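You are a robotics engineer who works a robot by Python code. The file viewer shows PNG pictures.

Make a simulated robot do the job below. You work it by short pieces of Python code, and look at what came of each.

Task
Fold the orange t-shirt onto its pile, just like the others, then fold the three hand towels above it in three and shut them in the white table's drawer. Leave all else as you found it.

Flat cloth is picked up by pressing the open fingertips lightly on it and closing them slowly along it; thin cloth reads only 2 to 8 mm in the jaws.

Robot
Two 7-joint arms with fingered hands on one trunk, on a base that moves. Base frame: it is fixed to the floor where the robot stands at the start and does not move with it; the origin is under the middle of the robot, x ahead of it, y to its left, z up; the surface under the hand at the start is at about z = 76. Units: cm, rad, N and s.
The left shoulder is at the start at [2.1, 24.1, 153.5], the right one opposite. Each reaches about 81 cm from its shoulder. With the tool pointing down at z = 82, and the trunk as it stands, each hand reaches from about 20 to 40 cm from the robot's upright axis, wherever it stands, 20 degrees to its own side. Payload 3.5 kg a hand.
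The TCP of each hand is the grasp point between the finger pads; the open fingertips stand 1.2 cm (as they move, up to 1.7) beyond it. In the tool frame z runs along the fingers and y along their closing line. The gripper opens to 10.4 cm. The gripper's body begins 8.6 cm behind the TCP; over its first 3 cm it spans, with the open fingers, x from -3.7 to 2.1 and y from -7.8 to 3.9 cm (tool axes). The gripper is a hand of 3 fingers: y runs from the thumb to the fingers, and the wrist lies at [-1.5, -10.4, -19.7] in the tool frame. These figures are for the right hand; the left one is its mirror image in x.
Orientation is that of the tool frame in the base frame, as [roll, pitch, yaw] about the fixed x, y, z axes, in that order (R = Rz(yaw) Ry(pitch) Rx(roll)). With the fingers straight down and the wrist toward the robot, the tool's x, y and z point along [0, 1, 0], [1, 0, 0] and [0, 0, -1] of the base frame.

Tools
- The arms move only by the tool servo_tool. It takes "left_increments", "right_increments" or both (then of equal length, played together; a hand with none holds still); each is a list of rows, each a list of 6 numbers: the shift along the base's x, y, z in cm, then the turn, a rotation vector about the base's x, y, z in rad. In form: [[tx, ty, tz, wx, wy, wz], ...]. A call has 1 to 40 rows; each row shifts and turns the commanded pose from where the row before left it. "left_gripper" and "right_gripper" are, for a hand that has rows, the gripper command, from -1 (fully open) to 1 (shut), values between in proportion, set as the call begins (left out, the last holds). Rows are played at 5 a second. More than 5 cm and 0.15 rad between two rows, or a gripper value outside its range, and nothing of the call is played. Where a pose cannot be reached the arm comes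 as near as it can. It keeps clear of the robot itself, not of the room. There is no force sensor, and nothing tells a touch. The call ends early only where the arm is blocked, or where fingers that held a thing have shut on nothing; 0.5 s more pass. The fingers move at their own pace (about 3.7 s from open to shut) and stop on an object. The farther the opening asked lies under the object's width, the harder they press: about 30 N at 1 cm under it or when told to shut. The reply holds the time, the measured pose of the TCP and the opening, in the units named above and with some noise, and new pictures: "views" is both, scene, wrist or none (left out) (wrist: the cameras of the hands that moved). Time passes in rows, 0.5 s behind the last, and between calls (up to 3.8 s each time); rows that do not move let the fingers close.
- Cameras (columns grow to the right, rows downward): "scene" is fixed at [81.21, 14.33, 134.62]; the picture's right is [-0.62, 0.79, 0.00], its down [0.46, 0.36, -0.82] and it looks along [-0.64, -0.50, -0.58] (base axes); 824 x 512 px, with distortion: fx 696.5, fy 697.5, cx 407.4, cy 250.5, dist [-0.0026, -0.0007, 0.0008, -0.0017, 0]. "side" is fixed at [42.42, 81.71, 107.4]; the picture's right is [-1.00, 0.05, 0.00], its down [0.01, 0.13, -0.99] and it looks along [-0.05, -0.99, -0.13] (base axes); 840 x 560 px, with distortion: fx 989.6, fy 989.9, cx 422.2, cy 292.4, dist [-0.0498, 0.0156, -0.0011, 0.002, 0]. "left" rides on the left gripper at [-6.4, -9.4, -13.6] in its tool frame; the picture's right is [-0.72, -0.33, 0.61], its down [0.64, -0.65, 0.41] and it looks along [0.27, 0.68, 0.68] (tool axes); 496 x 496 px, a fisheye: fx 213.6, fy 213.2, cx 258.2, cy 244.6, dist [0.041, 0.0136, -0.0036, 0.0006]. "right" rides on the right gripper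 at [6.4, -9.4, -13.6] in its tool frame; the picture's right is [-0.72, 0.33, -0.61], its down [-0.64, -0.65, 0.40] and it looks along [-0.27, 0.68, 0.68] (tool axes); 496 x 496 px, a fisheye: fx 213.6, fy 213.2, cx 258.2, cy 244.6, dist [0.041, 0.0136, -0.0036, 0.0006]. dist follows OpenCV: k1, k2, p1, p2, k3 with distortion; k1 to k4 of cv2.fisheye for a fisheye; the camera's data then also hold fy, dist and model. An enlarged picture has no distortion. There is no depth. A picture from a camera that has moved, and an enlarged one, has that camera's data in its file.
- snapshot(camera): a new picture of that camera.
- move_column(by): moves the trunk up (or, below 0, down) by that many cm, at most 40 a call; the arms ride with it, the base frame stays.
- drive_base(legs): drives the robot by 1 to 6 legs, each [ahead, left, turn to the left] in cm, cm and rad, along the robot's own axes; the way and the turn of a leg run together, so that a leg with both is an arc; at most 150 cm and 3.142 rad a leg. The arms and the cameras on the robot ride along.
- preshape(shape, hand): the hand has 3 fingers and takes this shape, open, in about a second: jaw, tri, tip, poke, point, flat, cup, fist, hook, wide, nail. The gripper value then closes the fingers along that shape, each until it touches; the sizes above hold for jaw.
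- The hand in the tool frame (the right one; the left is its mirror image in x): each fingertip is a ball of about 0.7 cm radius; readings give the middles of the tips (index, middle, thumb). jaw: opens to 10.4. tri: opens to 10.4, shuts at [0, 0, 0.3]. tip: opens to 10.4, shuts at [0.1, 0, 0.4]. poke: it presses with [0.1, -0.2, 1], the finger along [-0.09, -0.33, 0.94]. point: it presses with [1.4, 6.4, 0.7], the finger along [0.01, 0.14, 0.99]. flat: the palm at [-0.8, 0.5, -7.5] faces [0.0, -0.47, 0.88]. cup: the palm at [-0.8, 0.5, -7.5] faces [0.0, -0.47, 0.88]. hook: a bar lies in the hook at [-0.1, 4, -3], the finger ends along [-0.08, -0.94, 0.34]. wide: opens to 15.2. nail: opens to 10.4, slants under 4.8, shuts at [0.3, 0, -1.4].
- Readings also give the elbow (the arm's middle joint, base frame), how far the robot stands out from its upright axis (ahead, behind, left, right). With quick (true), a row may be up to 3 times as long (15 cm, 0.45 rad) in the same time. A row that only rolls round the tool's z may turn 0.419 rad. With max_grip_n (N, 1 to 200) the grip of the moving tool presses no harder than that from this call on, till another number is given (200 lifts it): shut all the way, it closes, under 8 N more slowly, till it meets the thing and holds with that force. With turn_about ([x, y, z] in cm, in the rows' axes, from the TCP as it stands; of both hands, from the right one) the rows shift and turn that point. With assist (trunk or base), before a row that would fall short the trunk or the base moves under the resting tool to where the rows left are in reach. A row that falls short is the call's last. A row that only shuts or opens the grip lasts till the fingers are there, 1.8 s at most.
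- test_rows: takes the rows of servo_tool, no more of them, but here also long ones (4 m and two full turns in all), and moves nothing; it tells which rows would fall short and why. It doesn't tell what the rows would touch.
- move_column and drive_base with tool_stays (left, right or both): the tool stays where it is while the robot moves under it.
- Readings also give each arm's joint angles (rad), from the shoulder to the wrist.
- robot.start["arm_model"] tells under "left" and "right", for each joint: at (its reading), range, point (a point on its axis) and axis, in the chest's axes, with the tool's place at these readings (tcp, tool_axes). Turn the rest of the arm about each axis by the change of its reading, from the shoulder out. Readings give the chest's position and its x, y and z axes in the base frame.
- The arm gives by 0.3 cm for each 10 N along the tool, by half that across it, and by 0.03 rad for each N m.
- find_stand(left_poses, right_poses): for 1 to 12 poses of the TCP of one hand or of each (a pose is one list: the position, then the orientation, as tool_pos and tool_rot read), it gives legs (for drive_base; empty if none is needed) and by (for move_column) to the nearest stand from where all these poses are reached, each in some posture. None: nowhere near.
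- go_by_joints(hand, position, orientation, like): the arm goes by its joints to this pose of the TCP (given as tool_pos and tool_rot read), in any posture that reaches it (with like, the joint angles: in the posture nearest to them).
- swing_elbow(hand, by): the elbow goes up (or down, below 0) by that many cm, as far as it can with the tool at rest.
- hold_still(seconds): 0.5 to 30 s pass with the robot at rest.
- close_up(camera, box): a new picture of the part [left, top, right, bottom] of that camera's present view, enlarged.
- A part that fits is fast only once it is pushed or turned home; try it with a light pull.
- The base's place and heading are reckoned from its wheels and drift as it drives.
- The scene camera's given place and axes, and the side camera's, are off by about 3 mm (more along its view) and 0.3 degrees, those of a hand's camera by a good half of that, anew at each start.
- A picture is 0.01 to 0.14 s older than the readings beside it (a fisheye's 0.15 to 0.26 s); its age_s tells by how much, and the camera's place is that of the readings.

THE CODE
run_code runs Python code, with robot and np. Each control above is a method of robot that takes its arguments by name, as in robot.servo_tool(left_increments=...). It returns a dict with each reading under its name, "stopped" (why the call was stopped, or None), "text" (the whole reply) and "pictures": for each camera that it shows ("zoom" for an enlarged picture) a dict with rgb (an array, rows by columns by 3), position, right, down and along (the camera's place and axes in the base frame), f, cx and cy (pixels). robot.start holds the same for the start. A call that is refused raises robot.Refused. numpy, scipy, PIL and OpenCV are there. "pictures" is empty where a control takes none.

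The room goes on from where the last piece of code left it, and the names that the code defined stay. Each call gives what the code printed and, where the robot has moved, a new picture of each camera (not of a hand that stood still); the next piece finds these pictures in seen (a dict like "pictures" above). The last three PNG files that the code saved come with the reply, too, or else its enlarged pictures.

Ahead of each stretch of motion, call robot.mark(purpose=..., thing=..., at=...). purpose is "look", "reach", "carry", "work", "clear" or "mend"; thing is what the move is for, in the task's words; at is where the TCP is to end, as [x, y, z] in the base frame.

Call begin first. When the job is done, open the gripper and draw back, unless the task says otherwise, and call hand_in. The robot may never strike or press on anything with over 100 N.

Request:
begin()

```text
The code runs in /workdir/runs/start0.
time: 0.0
left_tool_pos: [28.0, -4.79, 106.36]
left_tool_rot: [3.142, 0.0, 1.571]
left_opening: 10.37
left_shape: jaw
left_fingertips: [[-0.58, 5.76, 0.27], [1.11, 5.91, 0.38], [0.01, -5.96, 0.2]]
left_joint angles: [0.124, 0.035, -1.169, 1.749, -0.468, -1.503, 1.154]
left_elbow: [6.9, 22.5, 123.6]
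right_tool_pos: [24.17, -37.11, 97.73]
right_tool_rot: [3.141, 0.0, 1.571]
right_opening: 10.37
right_shape: jaw
right_fingertips: [[0.61, 5.71, 0.32], [-1.13, 5.89, 0.39], [0.0, -5.88, 0.18]]
right_joint angles: [-0.628, 0.616, -0.031, 1.803, 0.295, -0.49, 0.34]
right_elbow: [-10.1, -41.4, 131.8]
trunk travel left (down, up): [-62.9, 12.5]
robot x, y, heading: [0.03, 0.04, 0.001]
stands out: [36.0, 24.0, 30.0, 48.0]
chest position: [0.12, 0.0, 153.46]
chest axes: [[1.0, 0.0, -0.0034], [0.0, 1.0, 0.0], [0.0034, 0.0, 1.0]]
at 0 s; pictures: scene, right, left, side
```

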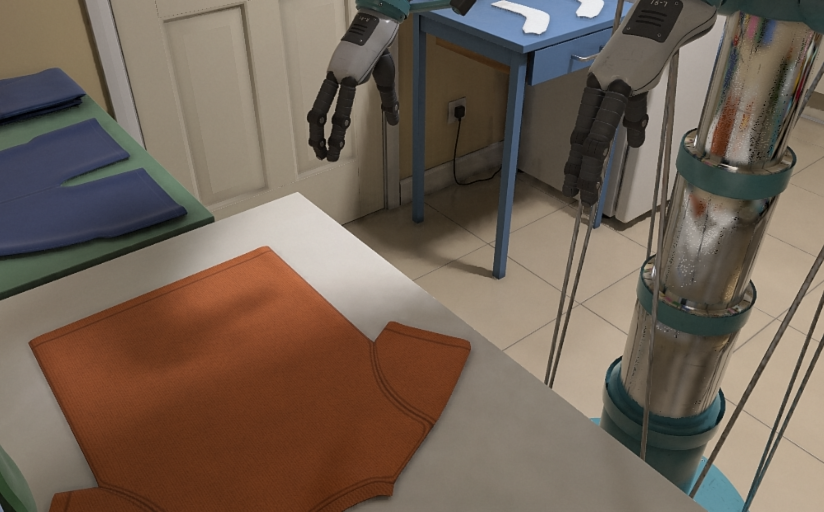

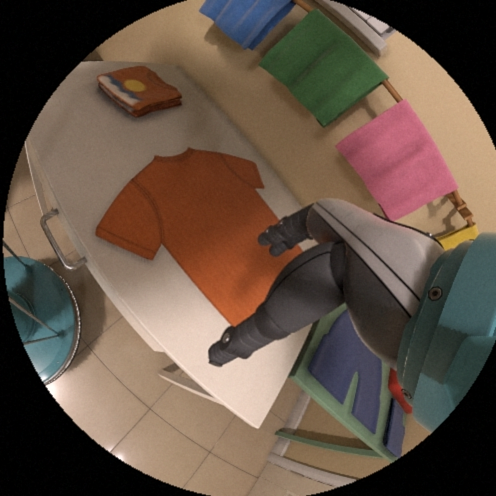

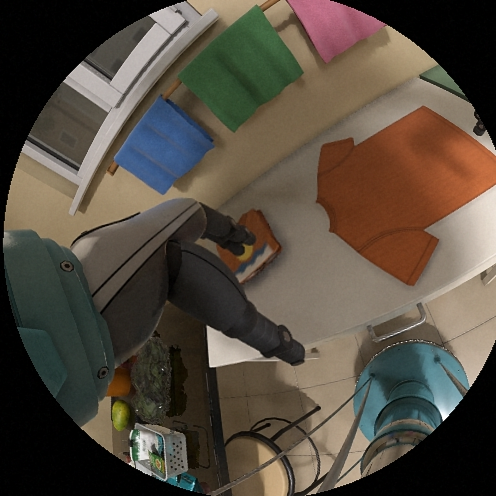

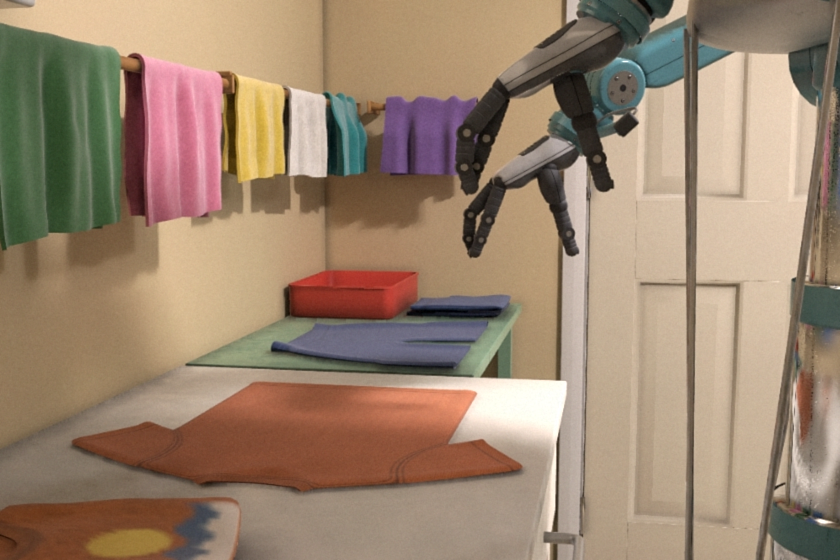

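```python
import cv2, os
from PIL import Image
print(robot.start.keys())
for k,v in robot.start['pictures'].items():
    print(k,{a:b for a,b in v.items() if a!='rgb'})
print(robot.start['arm_model'])
print(os.getcwd(), os.listdir('.'))
def save(p,name,s=1):
    im=Image.fromarray(p['rgb'] if isinstance(p,dict) else p)
    if s!=1: im=im.resize((int(im.width*s),int(im.height*s)),Image.LANCZOS)
    im.save(name)
r=robot.close_up(camera='left',box=[200,185,310,295]); Zp_l=r['pictures']['zoom']; save(Zp_l,'a.png')
print({a:b for a,b in Zp_l.items() if a!='rgb'},Zp_l['rgb'].shape)
r=robot.close_up(camera='right',box=[85,40,195,150]); Zp_r=r['pictures']['zoom']; save(Zp_r,'b.png')
r=robot.close_up(camera='side',box=[0,440,280,560]); Zp_s=r['pictures']['zoom']; save(Zp_s,'c.png')
```

```text
dict_keys(['stopped', 'text', 'time', 'left_tool_pos', 'left_tool_rot', 'left_opening', 'left_shape', 'left_fingertips', 'left_joint angles', 'left_elbow', 'right_tool_pos', 'right_tool_rot', 'right_opening', 'right_shape', 'right_fingertips', 'right_joint angles', 'right_elbow', 'trunk travel left (down, up)', 'robot x, y, heading', 'stands out', 'chest position', 'chest axes', 'pictures', 'arm_model'])
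scene {'position': array([ 81.21,  14.33, 134.62]), 'right': array([-0.6168,  0.7872,  0.    ]), 'down': array([ 0.456 ,  0.3573, -0.8151]), 'along': array([-0.6416, -0.5027, -0.5793]), 'f': 696.5, 'cx': 407.4, 'cy': 250.5, 'fy': 697.5, 'dist': array([-0.0026, -0.0007,  0.0008, -0.0017,  0.    ]), 'model': 'radial', 'age_s': 0.042}
right {'position': array([ 14.66, -30.66, 111.28]), 'right': array([ 0.327 , -0.7184,  0.6141]), 'down': array([-0.6526, -0.6416, -0.403 ]), 'along': array([ 0.6835, -0.269 , -0.6786]), 'f': 213.6, 'cx': 258.2, 'cy': 244.6, 'fy': 213.2, 'dist': array([ 0.041 ,  0.0136, -0.0036,  0.0006]), 'model': 'fisheye', 'age_s': 0.213}
left {'position': array([ 18.48, -11.14, 119.96]), 'right': array([-0.3259, -0.7204, -0.6122]), 'down': array([-0.6533,  0.6397, -0.405 ]), 'along': array([ 0.6834,  0.268 , -0.6791]), 'f': 213.6, 'cx': 258.2, 'cy': 244.6, 'fy': 213.2, 'dist': array([ 0.041 ,  0.0136, -0.0036,  0.0006]), 'model': 'fisheye', 'age_s': 0.221}
side {'position': array([ 42.42,  81.71, 107.4 ]), 'right': array([-0.9986,  0.0538,  0.    ]), 'down': array([ 0.0068,  0.1257, -0.992 ]), 'along': array([-0.0534, -0.9906, -0.1259]), 'f': 989.6, 'cx': 422.2, 'cy': 292.4, 'fy': 989.9, 'dist': array([-0.0498,  0.0156, -0.0011,  0.002 ,  0.    ]), 'model': 'radial', 'age_s': 0.086}
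{'left': {'at': [0.12322, 0.03526, -1.16885, 1.74917, -0.46845, -1.50308, 1.15296], 'range': [[-1.15192, 2.96706], [-0.40143, 2.56563], [-2.56563, 2.56563], [0.03491, 2.51327], [-2.86234, 2.86234], [-2.00713, 2.00713], [-3.00197, 3.00197]], 'point': [[2.0, 17.35, 0.0], [2.0, 24.05, 0.0], [3.11, 24.37, -8.97], [6.83, 22.47, -29.87], [10.62, 13.98, -30.96], [17.52, -3.27, -27.33], [20.84, -3.27, -31.71]], 'axis': [[0.0, -1.0, 0.0], [0.9924, 0.0, 0.1229], [-0.1228, -0.0352, 0.9918], [-0.9116, -0.391, -0.1268], [-0.3642, 0.9114, -0.1916], [-0.7275, -0.4069, -0.5525], [-0.6048, 0.0001, 0.7963]], 'slides': [False, False, False, False, False, False, False], 'tcp': [28.04, -4.79, -47.01], 'tool_axes': [[-0.0008, 1.0, -0.0007], [1.0, 0.0009, 0.0038], [0.0038, -0.0007, -1.0]]}, 'right': {'at': [-0.62797, 0.6161, -0.03107, 1.80275, 0.29566, -0.49096, 0.33999], 'range': [[-1.15192, 2.96706], [-0.40143, 2.56563], [-2.56563, 2.56563], [0.03491, 2.51327], [-2.86234, 2.86234], [-2.00713, 2.00713], [-3.00197, 3.00197]], 'point': [[2.0, -17.35, 0.0], [2.0, -24.05, 0.0], [-2.34, -29.28, -5.98], [-10.17, -41.41, -21.65], [-3.08, -41.6, -27.76], [13.72, -38.62, -35.97], [17.05, -38.62, -40.35]], 'axis': [[0.0, -1.0, 0.0], [-0.8093, 0.0, 0.5874], [-0.4794, -0.5779, -0.6604], [0.3645, -0.8157, 0.4492], [0.8872, 0.1576, -0.4337], [0.2662, -0.9425, 0.2022], [0.6047, 0.0, -0.7965]], 'slides': [False, False, False, False, False, False, False], 'tcp': [24.23, -37.11, -55.65], 'tool_axes': [[-0.0007, 1.0, -0.0005], [1.0, 0.0007, 0.0036], [0.0036, -0.0005, -1.0]]}}
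/workdir/runs/start0 ['now.json', '.link', '.new', '.mark', '.shown', 'printed.txt', 'pics']
{'position': array([ 18.48, -11.14, 119.96]), 'right': array([-0.3259, -0.7204, -0.6122]), 'down': array([-0.6533,  0.6397, -0.405 ]), 'along': array([ 0.6834,  0.268 , -0.6791]), 'f': 921.2, 'cx': 262.8, 'cy': 269.4, 'age_s': 0.221} (496, 496, 3)
at 0 s; pictures: a.png, b.png, c.png
```

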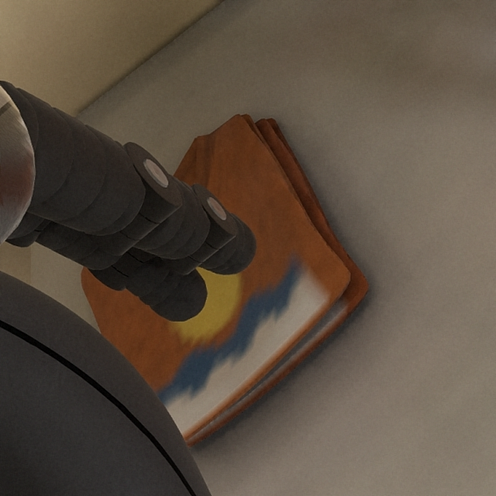

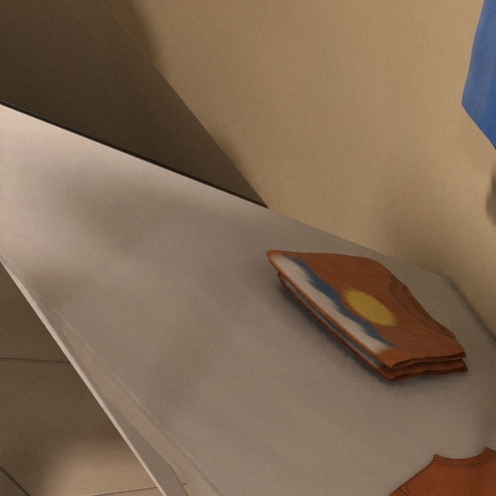

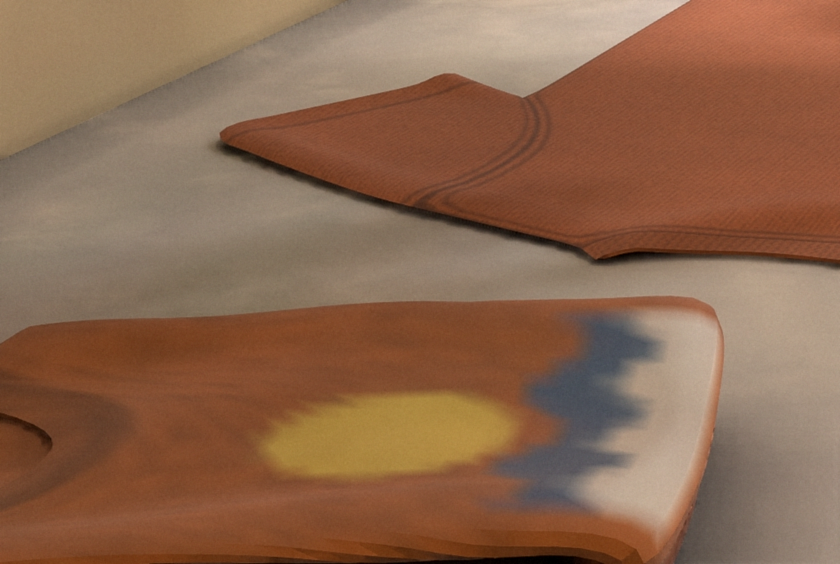

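```python
from scipy.spatial.transform import Rotation as Rot
np.set_printoptions(precision=2,suppress=True,linewidth=150)
def camR(p): return np.array([p['right'],p['down'],p['along']],float)
def proj(p,P):
    P=np.asarray(P,float); sh=P.shape[:-1]; Q=(P.reshape(-1,3)-np.array(p['position']))@camR(p).T
    fx=p['f']; fy=p.get('fy',fx); m=p.get('model')
    if m=='fisheye':
        r=np.hypot(Q[:,0],Q[:,1]); th=np.arctan2(r,Q[:,2]); k=p['dist']
        td=th*(1+k[0]*th**2+k[1]*th**4+k[2]*th**6+k[3]*th**8)
        s=td/np.maximum(r,1e-9); x=Q[:,0]*s;y=Q[:,1]*s
        x[th>1.4]=1e3
    else:
        z=np.where(Q[:,2]>1e-3,Q[:,2],1e-3)
        x=Q[:,0]/z;y=Q[:,1]/z
        if m=='radial':
            k1,k2,p1,p2,k3=p['dist']; r2=x*x+y*y; bad=r2>1.2
            d=1+k1*r2+k2*r2**2+k3*r2**3
            x,y=x*d+2*p1*x*y+p2*(r2+2*x*x), y*d+p1*(r2+2*y*y)+2*p2*x*y
            x[bad]=1e3
    return np.stack([fx*x+p['cx'],fy*y+p['cy']],-1).reshape(*sh,2)
def ray(p,u,v):
    fx=p['f']; fy=p.get('fy',fx); m=p.get('model')
    x=(u-p['cx'])/fx;y=(v-p['cy'])/fy
    if m=='fisheye':
        td=np.hypot(x,y);th=td;k=p['dist']
        for i in range(30): th=td/(1+k[0]*th**2+k[1]*th**4+k[2]*th**6+k[3]*th**8)
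        d=np.array([np.sin(th)*x/max(td,1e-9),np.sin(th)*y/max(td,1e-9),np.cos(th)])
    elif m=='radial':
        K=np.array([[fx,0,p['cx']],[0,fy,p['cy']],[0,0,1]])
        q=cv2.undistortPoints(np.array([[[u,v]]],float),K,np.array(p['dist'],float))[0,0]
        d=np.array([q[0],q[1],1])
    else: d=np.array([x,y,1])
    d=camR(p).T@d
    return d/np.linalg.norm(d)
def hit(p,u,v,val=76,ax=2):
    d=ray(p,u,v);o=np.array(p['position'],float)
    return o+d*(val-o[ax])/d[ax]
def tri(*obs):
    A=np.zeros((3,3));b=np.zeros(3);L=[]
    for p,u,v in obs:
        d=ray(p,u,v);o=np.array(p['position'],float);M=np.eye(3)-np.outer(d,d);A+=M;b+=M@o;L.append((M,o))
    X=np.linalg.solve(A,b)
    return X,[round(float(np.linalg.norm(M@(X-o))),2) for M,o in L]
def ortho(p,x0,x1,y0,y1,z=76,s=8,grid=10):
    # picture: up = +x, left = +y
    H=int((x1-x0)*s);W=int((y1-y0)*s)
    xs=x1-(np.arange(H)+.5)/s; ys=y1-(np.arange(W)+.5)/s
    X,Y=np.meshgrid(xs,ys,indexing='ij')
    uv=proj(p,np.stack([X,Y,np.full_like(X,z)],-1)).astype(np.float32)
    im=cv2.remap(p['rgb'],uv[...,0],uv[...,1],cv2.INTER_CUBIC)
    if grid:
        ov=im.copy()
        for x in range(int(np.ceil(x0/grid)*grid),int(x1)+1,grid):
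            r=int((x1-x)*s);cv2.line(ov,(0,r),(W,r),(0,255,255),1)
        for y in range(int(np.ceil(y0/grid)*grid),int(y1)+1,grid):
            c=int((y1-y)*s);cv2.line(ov,(c,0),(c,H),(0,255,255),1)
        im=cv2.addWeighted(im,.7,ov,.3,0)
        for x in range(int(np.ceil(x0/grid)*grid),int(x1)+1,grid):
            cv2.putText(im,str(x),(2,int((x1-x)*s)-2),0,.4,(255,255,0),1)
        for y in range(int(np.ceil(y0/grid)*grid),int(y1)+1,grid):
            cv2.putText(im,str(y),(int((y1-y)*s)+2,12),0,.4,(255,255,0),1)
    return im
S0=robot.start['pictures']
save(ortho(S0['left'],15,100,-70,70),'a.png')
save(ortho(S0['right'],15,100,-70,70),'b.png')
save(ortho(S0['scene'],15,100,-70,70),'c.png')
```

```text
at 0 s; pictures: a.png, b.png, c.png
```

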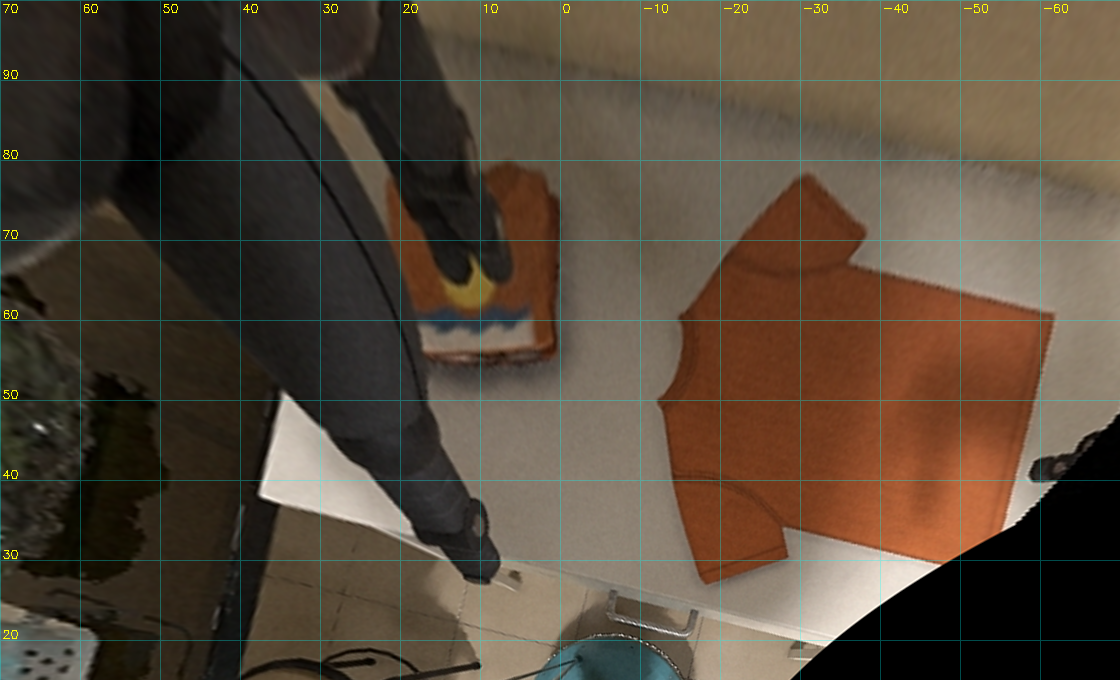

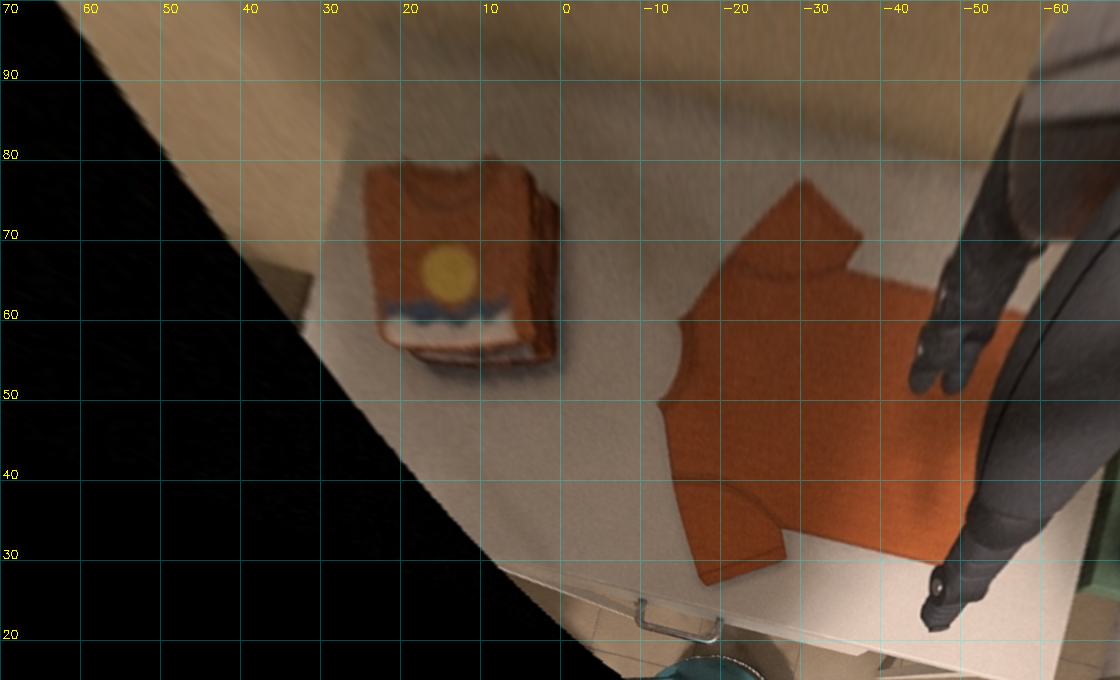

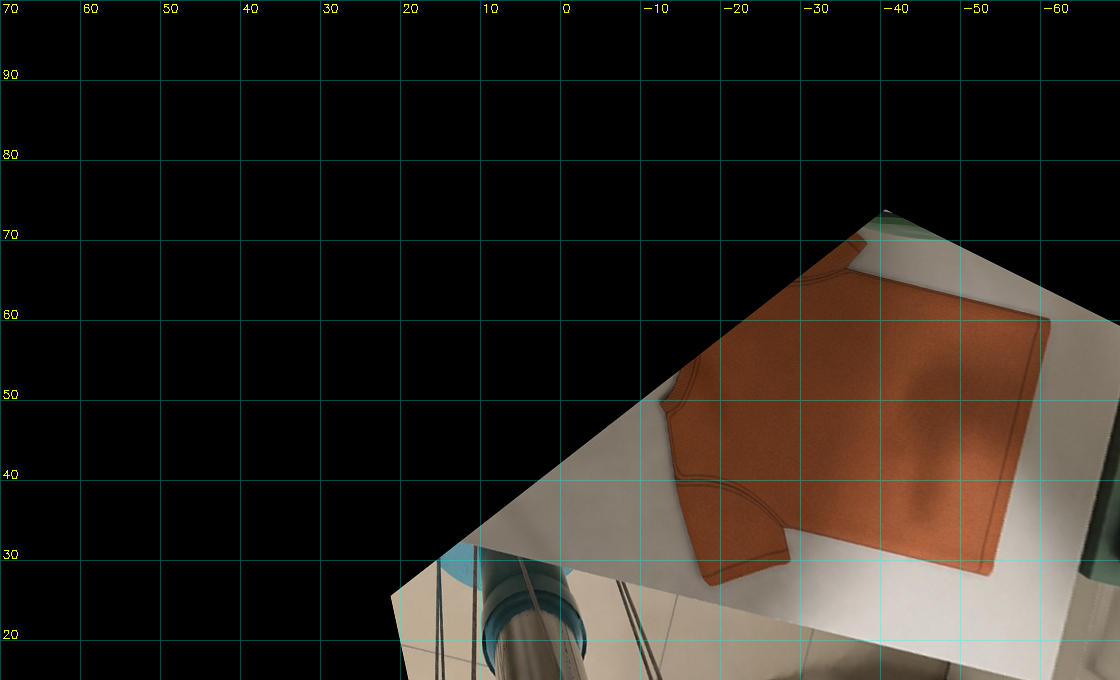

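```python
r=robot.close_up(camera='right',box=[100,55,185,140]); Z1=r['pictures']['zoom']; save(Z1,'a.png',2)
r=robot.close_up(camera='left',box=[210,205,295,290]); Z2=r['pictures']['zoom']; save(Z2,'b.png',2)
r=robot.close_up(camera='left',box=[290,240,496,446]); Z3=r['pictures']['zoom']; save(Z3,'c.png',2)
```

```text
at 0 s; pictures: a.png, b.png, c.png
```

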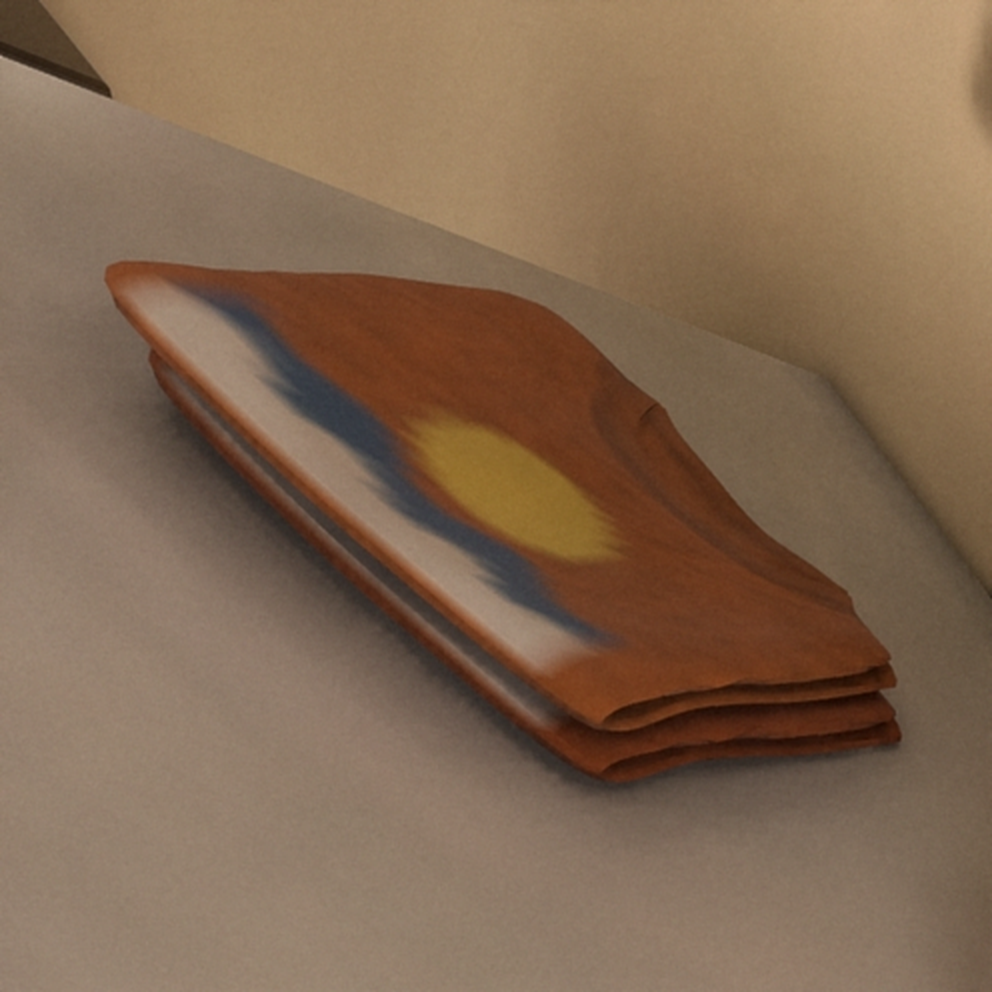

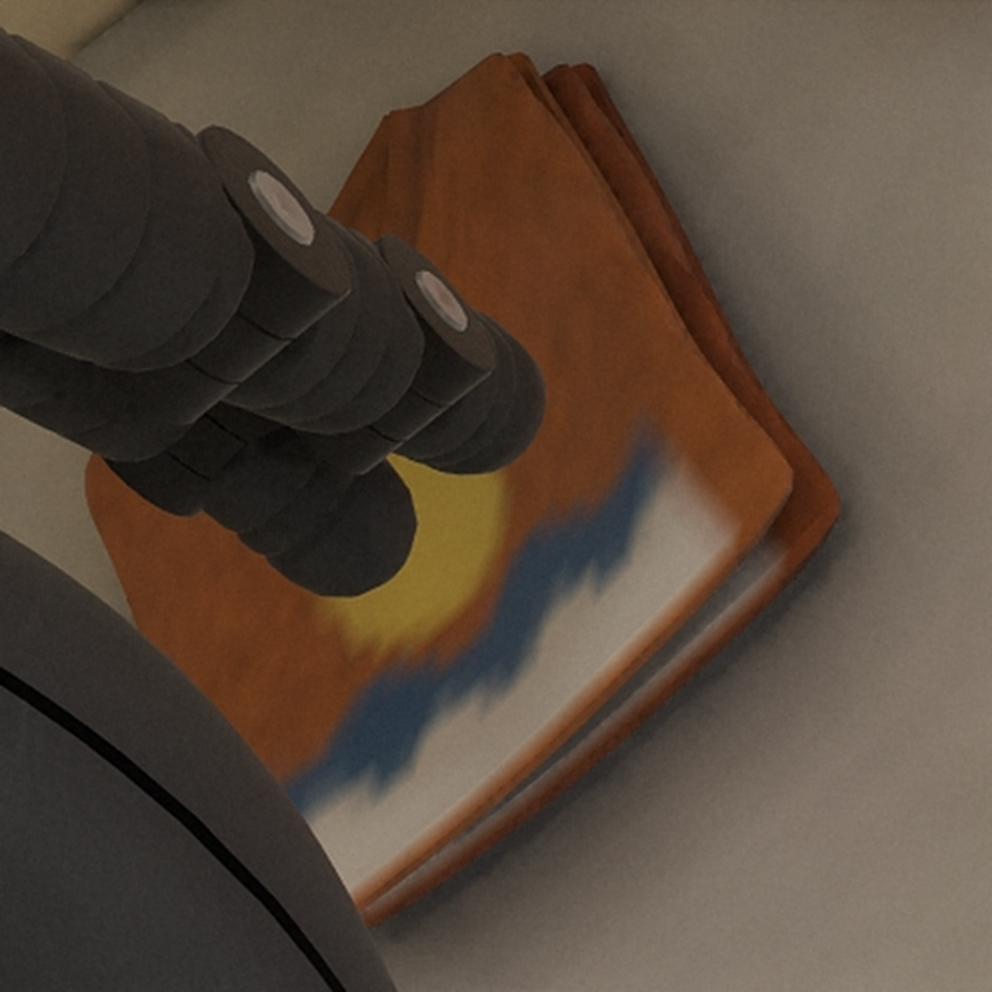

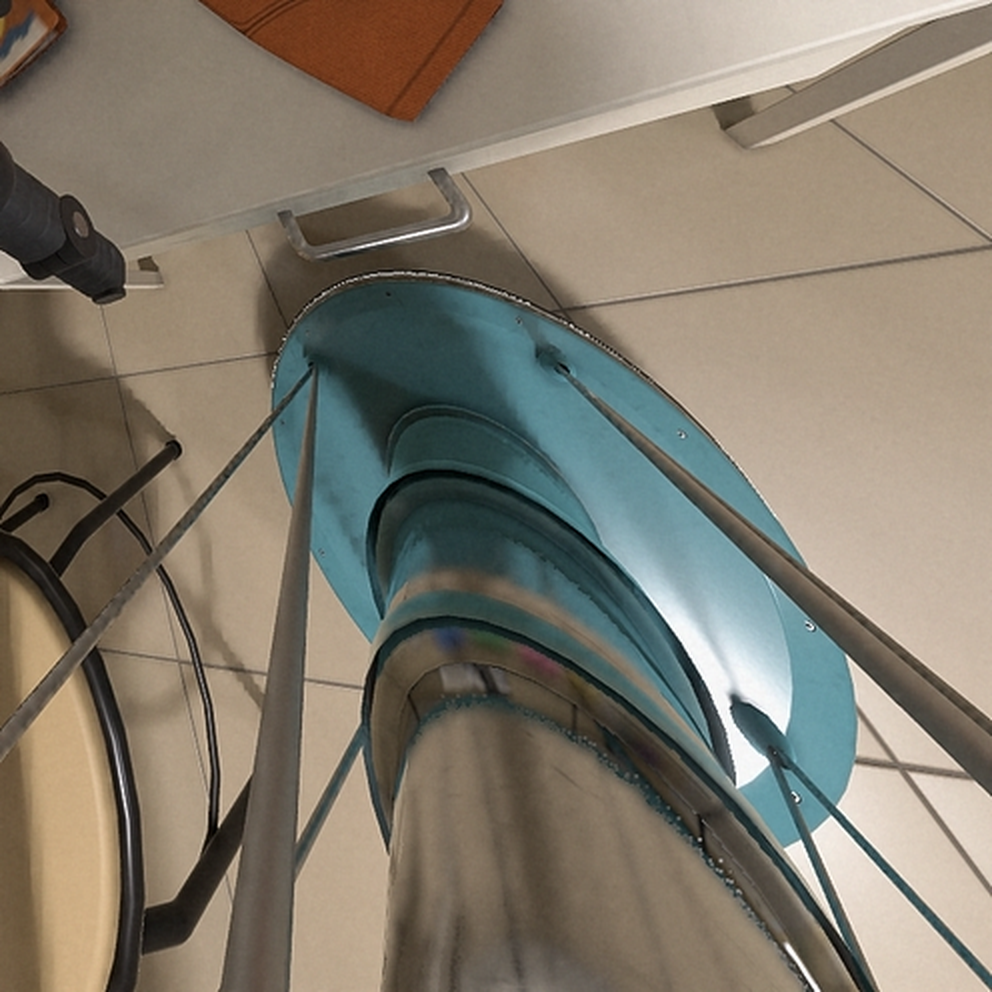

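```python
r=robot.close_up(camera='left',box=[90,0,390,240]); Z4=r['pictures']['zoom']; save(Z4,'a.png',2)
r=robot.close_up(camera='right',box=[200,0,496,260]); Z5=r['pictures']['zoom']; save(Z5,'b.png',2)
r=robot.close_up(camera='side',box=[0,0,420,280]); Z6=r['pictures']['zoom']; save(Z6,'c.png',1.3)
print(Z4['rgb'].shape,Z5['rgb'].shape,Z6['rgb'].shape)
```

```text
(496, 496, 3) (496, 496, 3) (564, 840, 3)
at 0 s; pictures: a.png, b.png, c.png
```

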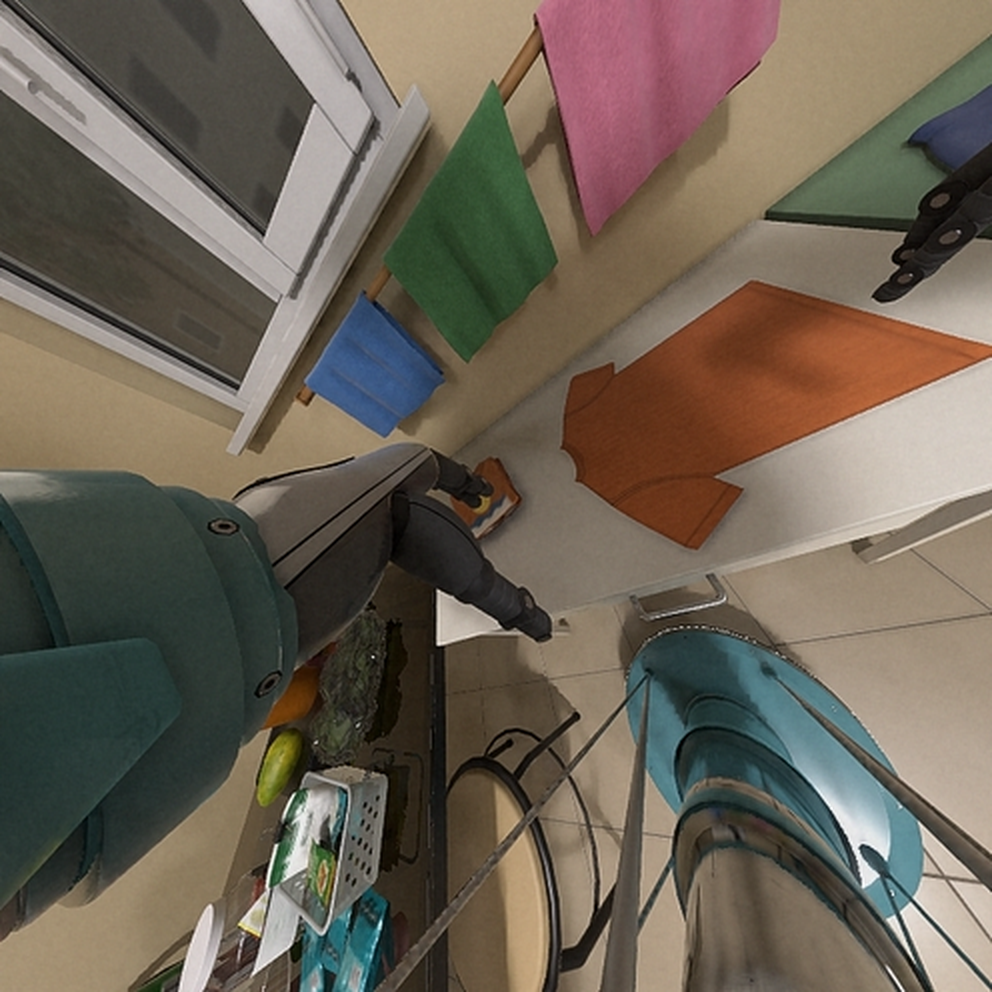

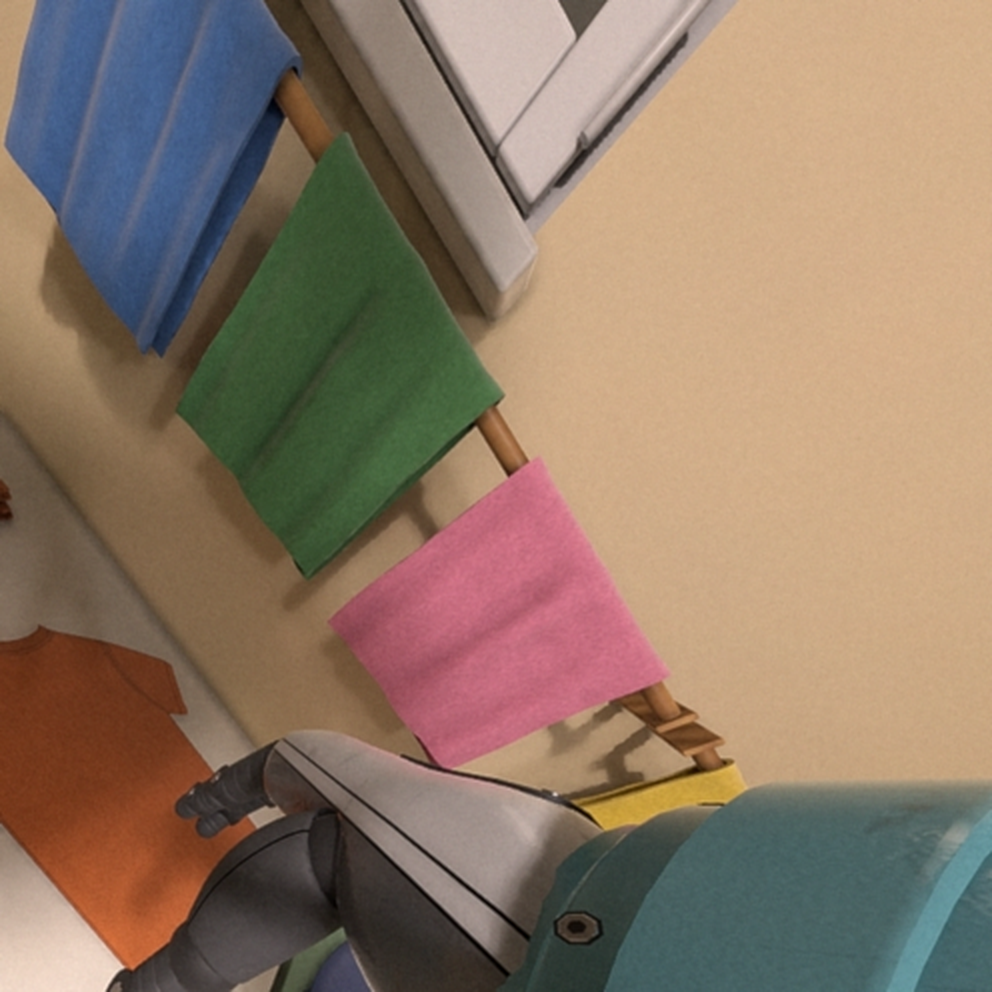

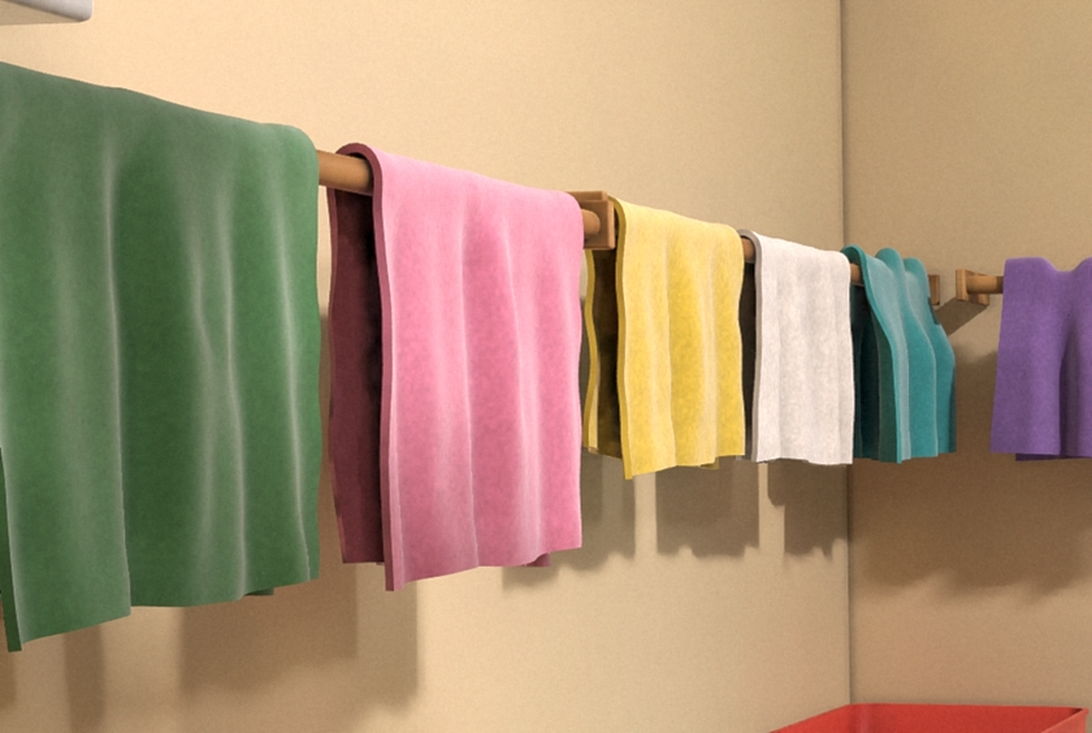

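```python
def T2(*obs): 
    return tri(*[(p,(u+.5)/s-.5,(v+.5)/s-.5) for p,u,v,s in obs])
# table edge from scene
e=[hit(S0['scene'],u,v) for u,v in [(299,193),(711,511)]]
print(e, np.degrees(np.arctan2(e[1][0]-e[0][0],e[1][1]-e[0][1])))
print('shirt corner', tri((S0['scene'],470,344),(S0['side'],523,468),(S0['left'],414,286)))
print('shirt hem near', tri((S0['scene'],267,246),(S0['side'],476,391)))
print('shirt hem far', tri((S0['scene'],29,343),(S0['side'],251,383),(S0['left'],424,106)))
print('table corner', tri((S0['scene'],299,193),(S0['side'],567,381),(S0['right'],258,429)))
TH=np.radians(-13.0)
def Rz(a): return Rot.from_euler('z',a).as_matrix()
def toT(P): return np.asarray(P,float)@Rz(TH)
def toB(P): return np.asarray(P,float)@Rz(TH).T
for n,obs in dict(gTL=[(Z4,385,261,2),(Z5,345,132,2)],gTR=[(Z4,495,80,2),(Z5,503,397,2)],gBL=[(Z4,468,362,2),(Z5,177,411,2),(Z6,14,650,1.3)],gBR=[(Z4,557,264,2),(Z5,308,577,2),(Z6,318,578,1.3)],
   pTL=[(Z4,536,17,2),(Z5,540,459,2),(Z6,362,146,1.3)],pTR=[(Z5,669,676,2),(Z6,570,194,1.3)],pBL=[(Z4,595,237,2),(Z5,329,622,2),(Z6,393,590,1.3)],pBR=[(Z4,779,35,2),(Z5,445,770,2),(Z6,581,546,1.3)],
   bTR=[(Z4,362,292,2),(Z5,300,58,2)],bBL=[(Z4,385,438,2),(Z5,6,146,2)],bBR=[(Z4,442,372,2),(Z5,142,352,2)],
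   sill=[(Z4,416,85,2),(Z5,538,245,2)],
   pileNR=[(Z1,603,726,2),(Z2,792,490,2)],pileFR=[(Z1,890,657,2),(Z2,500,54,2)],pileNR0=[(Z1,603,778,2),(Z2,838,512,2)],pileFR0=[(Z1,900,738,2),(Z2,595,68,2)],collR=[(Z1,848,596,2),(Z2,390,113,2)]).items():
    X,er=T2(*obs); print(n,X,toT(X),er)
for u,v in [(299,193),(711,511)]: print(toT(hit(S0['scene'],u,v)))
```

```text
[array([ 14.45, -60.6 ,  76.  ]), array([32.09, 12.68, 76.  ])] 13.537719963728998
shirt corner (array([ 26.67, -18.41,  75.86]), [0.22, 0.29, 0.12])
shirt hem near (array([ 27.73, -53.67,  76.  ]), [0.25, 0.25])
shirt hem far (array([ 59.97, -61.38,  75.93]), [0.23, 0.11, 0.17])
table corner (array([ 13.32, -61.71,  75.45]), [0.34, 0.36, 0.11])
gTL [ 78.12 -12.66 121.2 ] [ 78.97   5.24 121.2 ] [0.19, 0.19]
gTR [ 72.97 -36.89 121.46] [ 79.4  -19.53 121.46] [0.04, 0.04]
gBL [ 76.86 -12.02 100.08] [ 77.6    5.58 100.08] [0.28, 0.06, 0.3]
gBR [ 71.9  -35.71 101.24] [ 78.09 -18.62 101.24] [0.51, 0.38, 0.25]
pTL [ 70.73 -42.71 121.28] [ 78.52 -25.71 121.28] [0.36, 0.26, 0.17]
pTR [ 64.39 -66.18 121.12] [ 77.63 -50.   121.12] [0.05, 0.05]
pBL [ 69.7  -41.63 100.35] [ 77.28 -24.88 100.35] [0.1, 0.12, 0.16]
pBR [ 64.3  -65.64 101.61] [ 77.42 -49.5  101.61] [0.43, 0.14, 0.33]
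bTR [ 81.21  -5.94 121.51] [ 80.46  12.48 121.51] [0.11, 0.11]
bBL [ 85.96  19.3  100.97] [ 79.41  38.14 100.97] [0.04, 0.04]
bBR [ 78.6   -5.69 101.65] [ 77.87  12.13 101.65] [1.09, 1.09]
sill [ 78.88 -30.29 127.82] [ 83.67 -11.77 127.82] [0.06, 0.06]
pileNR [54.95  0.48 78.31] [53.43 12.83 78.31] [0.19, 0.19]
pileFR [73.36  1.14 79.25] [71.22 17.61 79.25] [0.01, 0.01]
pileNR0 [55.29  0.39 76.14] [53.79 12.82 76.14] [0.14, 0.14]
pileFR0 [73.93 -0.22 76.12] [72.09 16.42 76.12] [0.02, 0.02]
collR [75.74  5.17 78.65] [72.63 22.08 78.65] [0.05, 0.05]
[ 27.71 -55.8   76.  ]
[28.41 19.57 76.  ]
at 0 s; pictures: none, as the robot has not moved
```

```python
TH=np.radians(-13.5)
def orthoT(p,x0,x1,y0,y1,z=76,s=8,grid=10):
    H=int((x1-x0)*s);W=int((y1-y0)*s)
    xs=x1-(np.arange(H)+.5)/s; ys=y1-(np.arange(W)+.5)/s
    X,Y=np.meshgrid(xs,ys,indexing='ij')
    uv=proj(p,toB(np.stack([X,Y,np.full_like(X,z)],-1))).astype(np.float32)
    im=cv2.remap(p['rgb'],uv[...,0],uv[...,1],cv2.INTER_CUBIC)
    if grid:
        ov=im.copy()
        for x in range(int(np.ceil(x0/grid)*grid),int(x1)+1,grid):
            r=int((x1-x)*s);cv2.line(ov,(0,r),(W,r),(0,255,255),1)
        for y in range(int(np.ceil(y0/grid)*grid),int(y1)+1,grid):
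            c=int((y1-y)*s);cv2.line(ov,(c,0),(c,H),(0,255,255),1)
        im=cv2.addWeighted(im,.7,ov,.3,0)
        for x in range(int(np.ceil(x0/grid)*grid),int(x1)+1,grid):
            cv2.putText(im,str(x),(2,int((x1-x)*s)-2),0,.4,(255,255,0),1)
        for y in range(int(np.ceil(y0/grid)*grid),int(y1)+1,grid):
            cv2.putText(im,str(y),(int((y1-y)*s)+2,12),0,.4,(255,255,0),1)
    return im
save(orthoT(Z4,10,100,-65,60,z=75.9,s=9),'a.png')
save(orthoT(S0['scene'],20,85,-60,10,z=75.9,s=14,grid=5),'b.png')
save(orthoT(Z1,45,85,5,45,z=78.5,s=20,grid=5),'c.png')
```

```text
at 0 s; pictures: a.png, b.png, c.png
```

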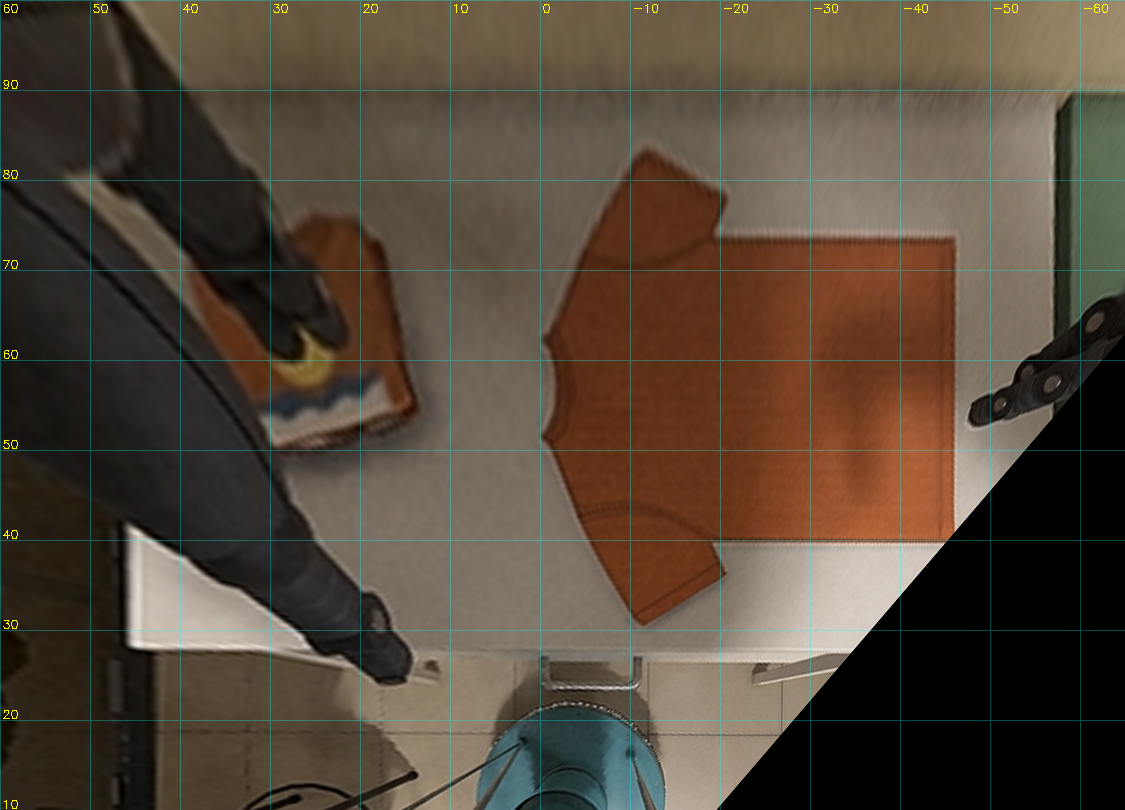

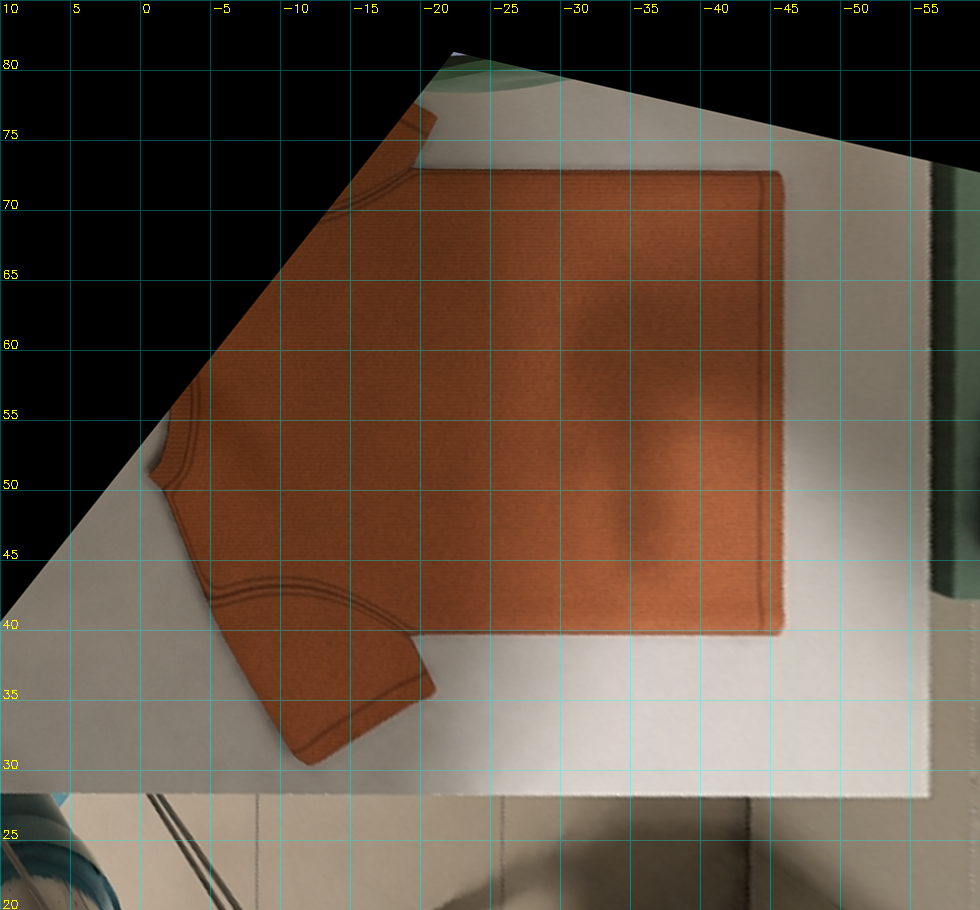

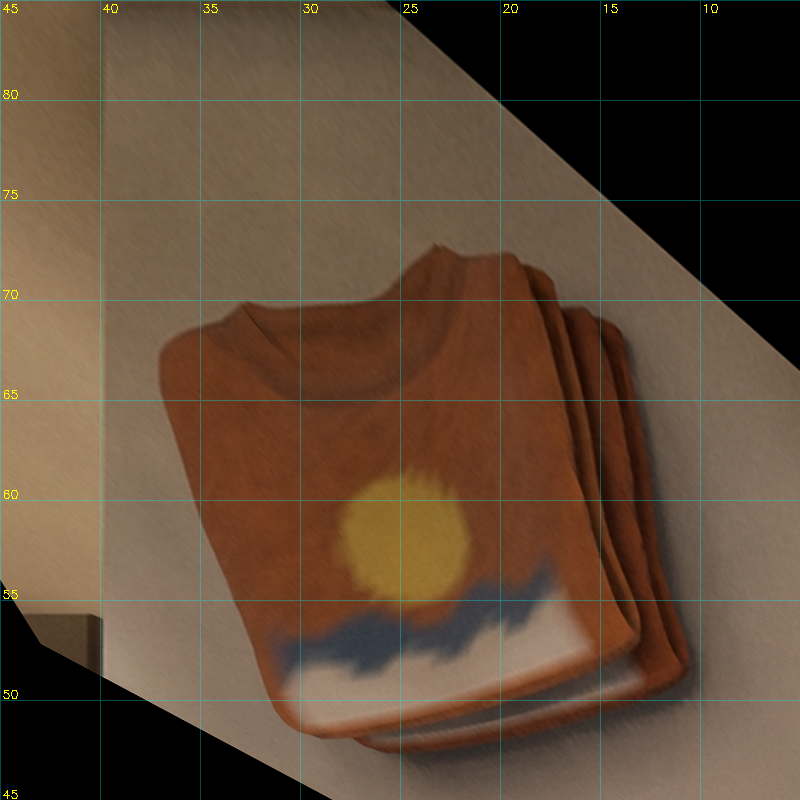

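```python
def Rtool(yaw=0,pitch=0,roll=0):
    # table frame. yaw: heading of closing line (thumb->fingers); pitch>0: fingers point forward along the closing line; roll: about closing line
    R0=np.array([[0,1,0],[1,0,0],[0,0,-1]],float).T
    return Rz(yaw)@Rot.from_euler('y',-pitch).as_matrix()@Rot.from_euler('x',roll).as_matrix()@R0
def poseB(P,R):
    return list(map(float,toB(P)))+list(map(float,Rot.from_matrix(Rz(TH)@R).as_euler('xyz')))
for l,rr in [((79,-12,77),(70,-43,77)),((34,-12,77),(42,-43,77)),((60,-12,77),(60,-43,77))]:
    o=robot.find_stand(left_poses=[poseB(l,Rtool())],right_poses=[poseB(rr,Rtool())])
    print(o['text'] if isinstance(o,dict) else o)
r=robot.close_up(camera='side',box=[500,0,840,560]); save(r['pictures']['zoom'],'a.png')
r=robot.close_up(camera='side',box=[490,360,690,560]); Z7=r['pictures']['zoom']; save(Z7,'b.png')
r=robot.close_up(camera='right',box=[0,150,180,400]); Z8=r['pictures']['zoom']; save(Z8,'c.png',2)
```

```text
legs: [[7.5, -7.5, 0.0], [0.0, 0.0, -0.524]]
by: -50.0
legs: []
by: -40.0
legs: [[7.5, -7.5, 0.0]]
by: -50.0
at 0 s; pictures: scene, side, a.png, b.png, c.png
```

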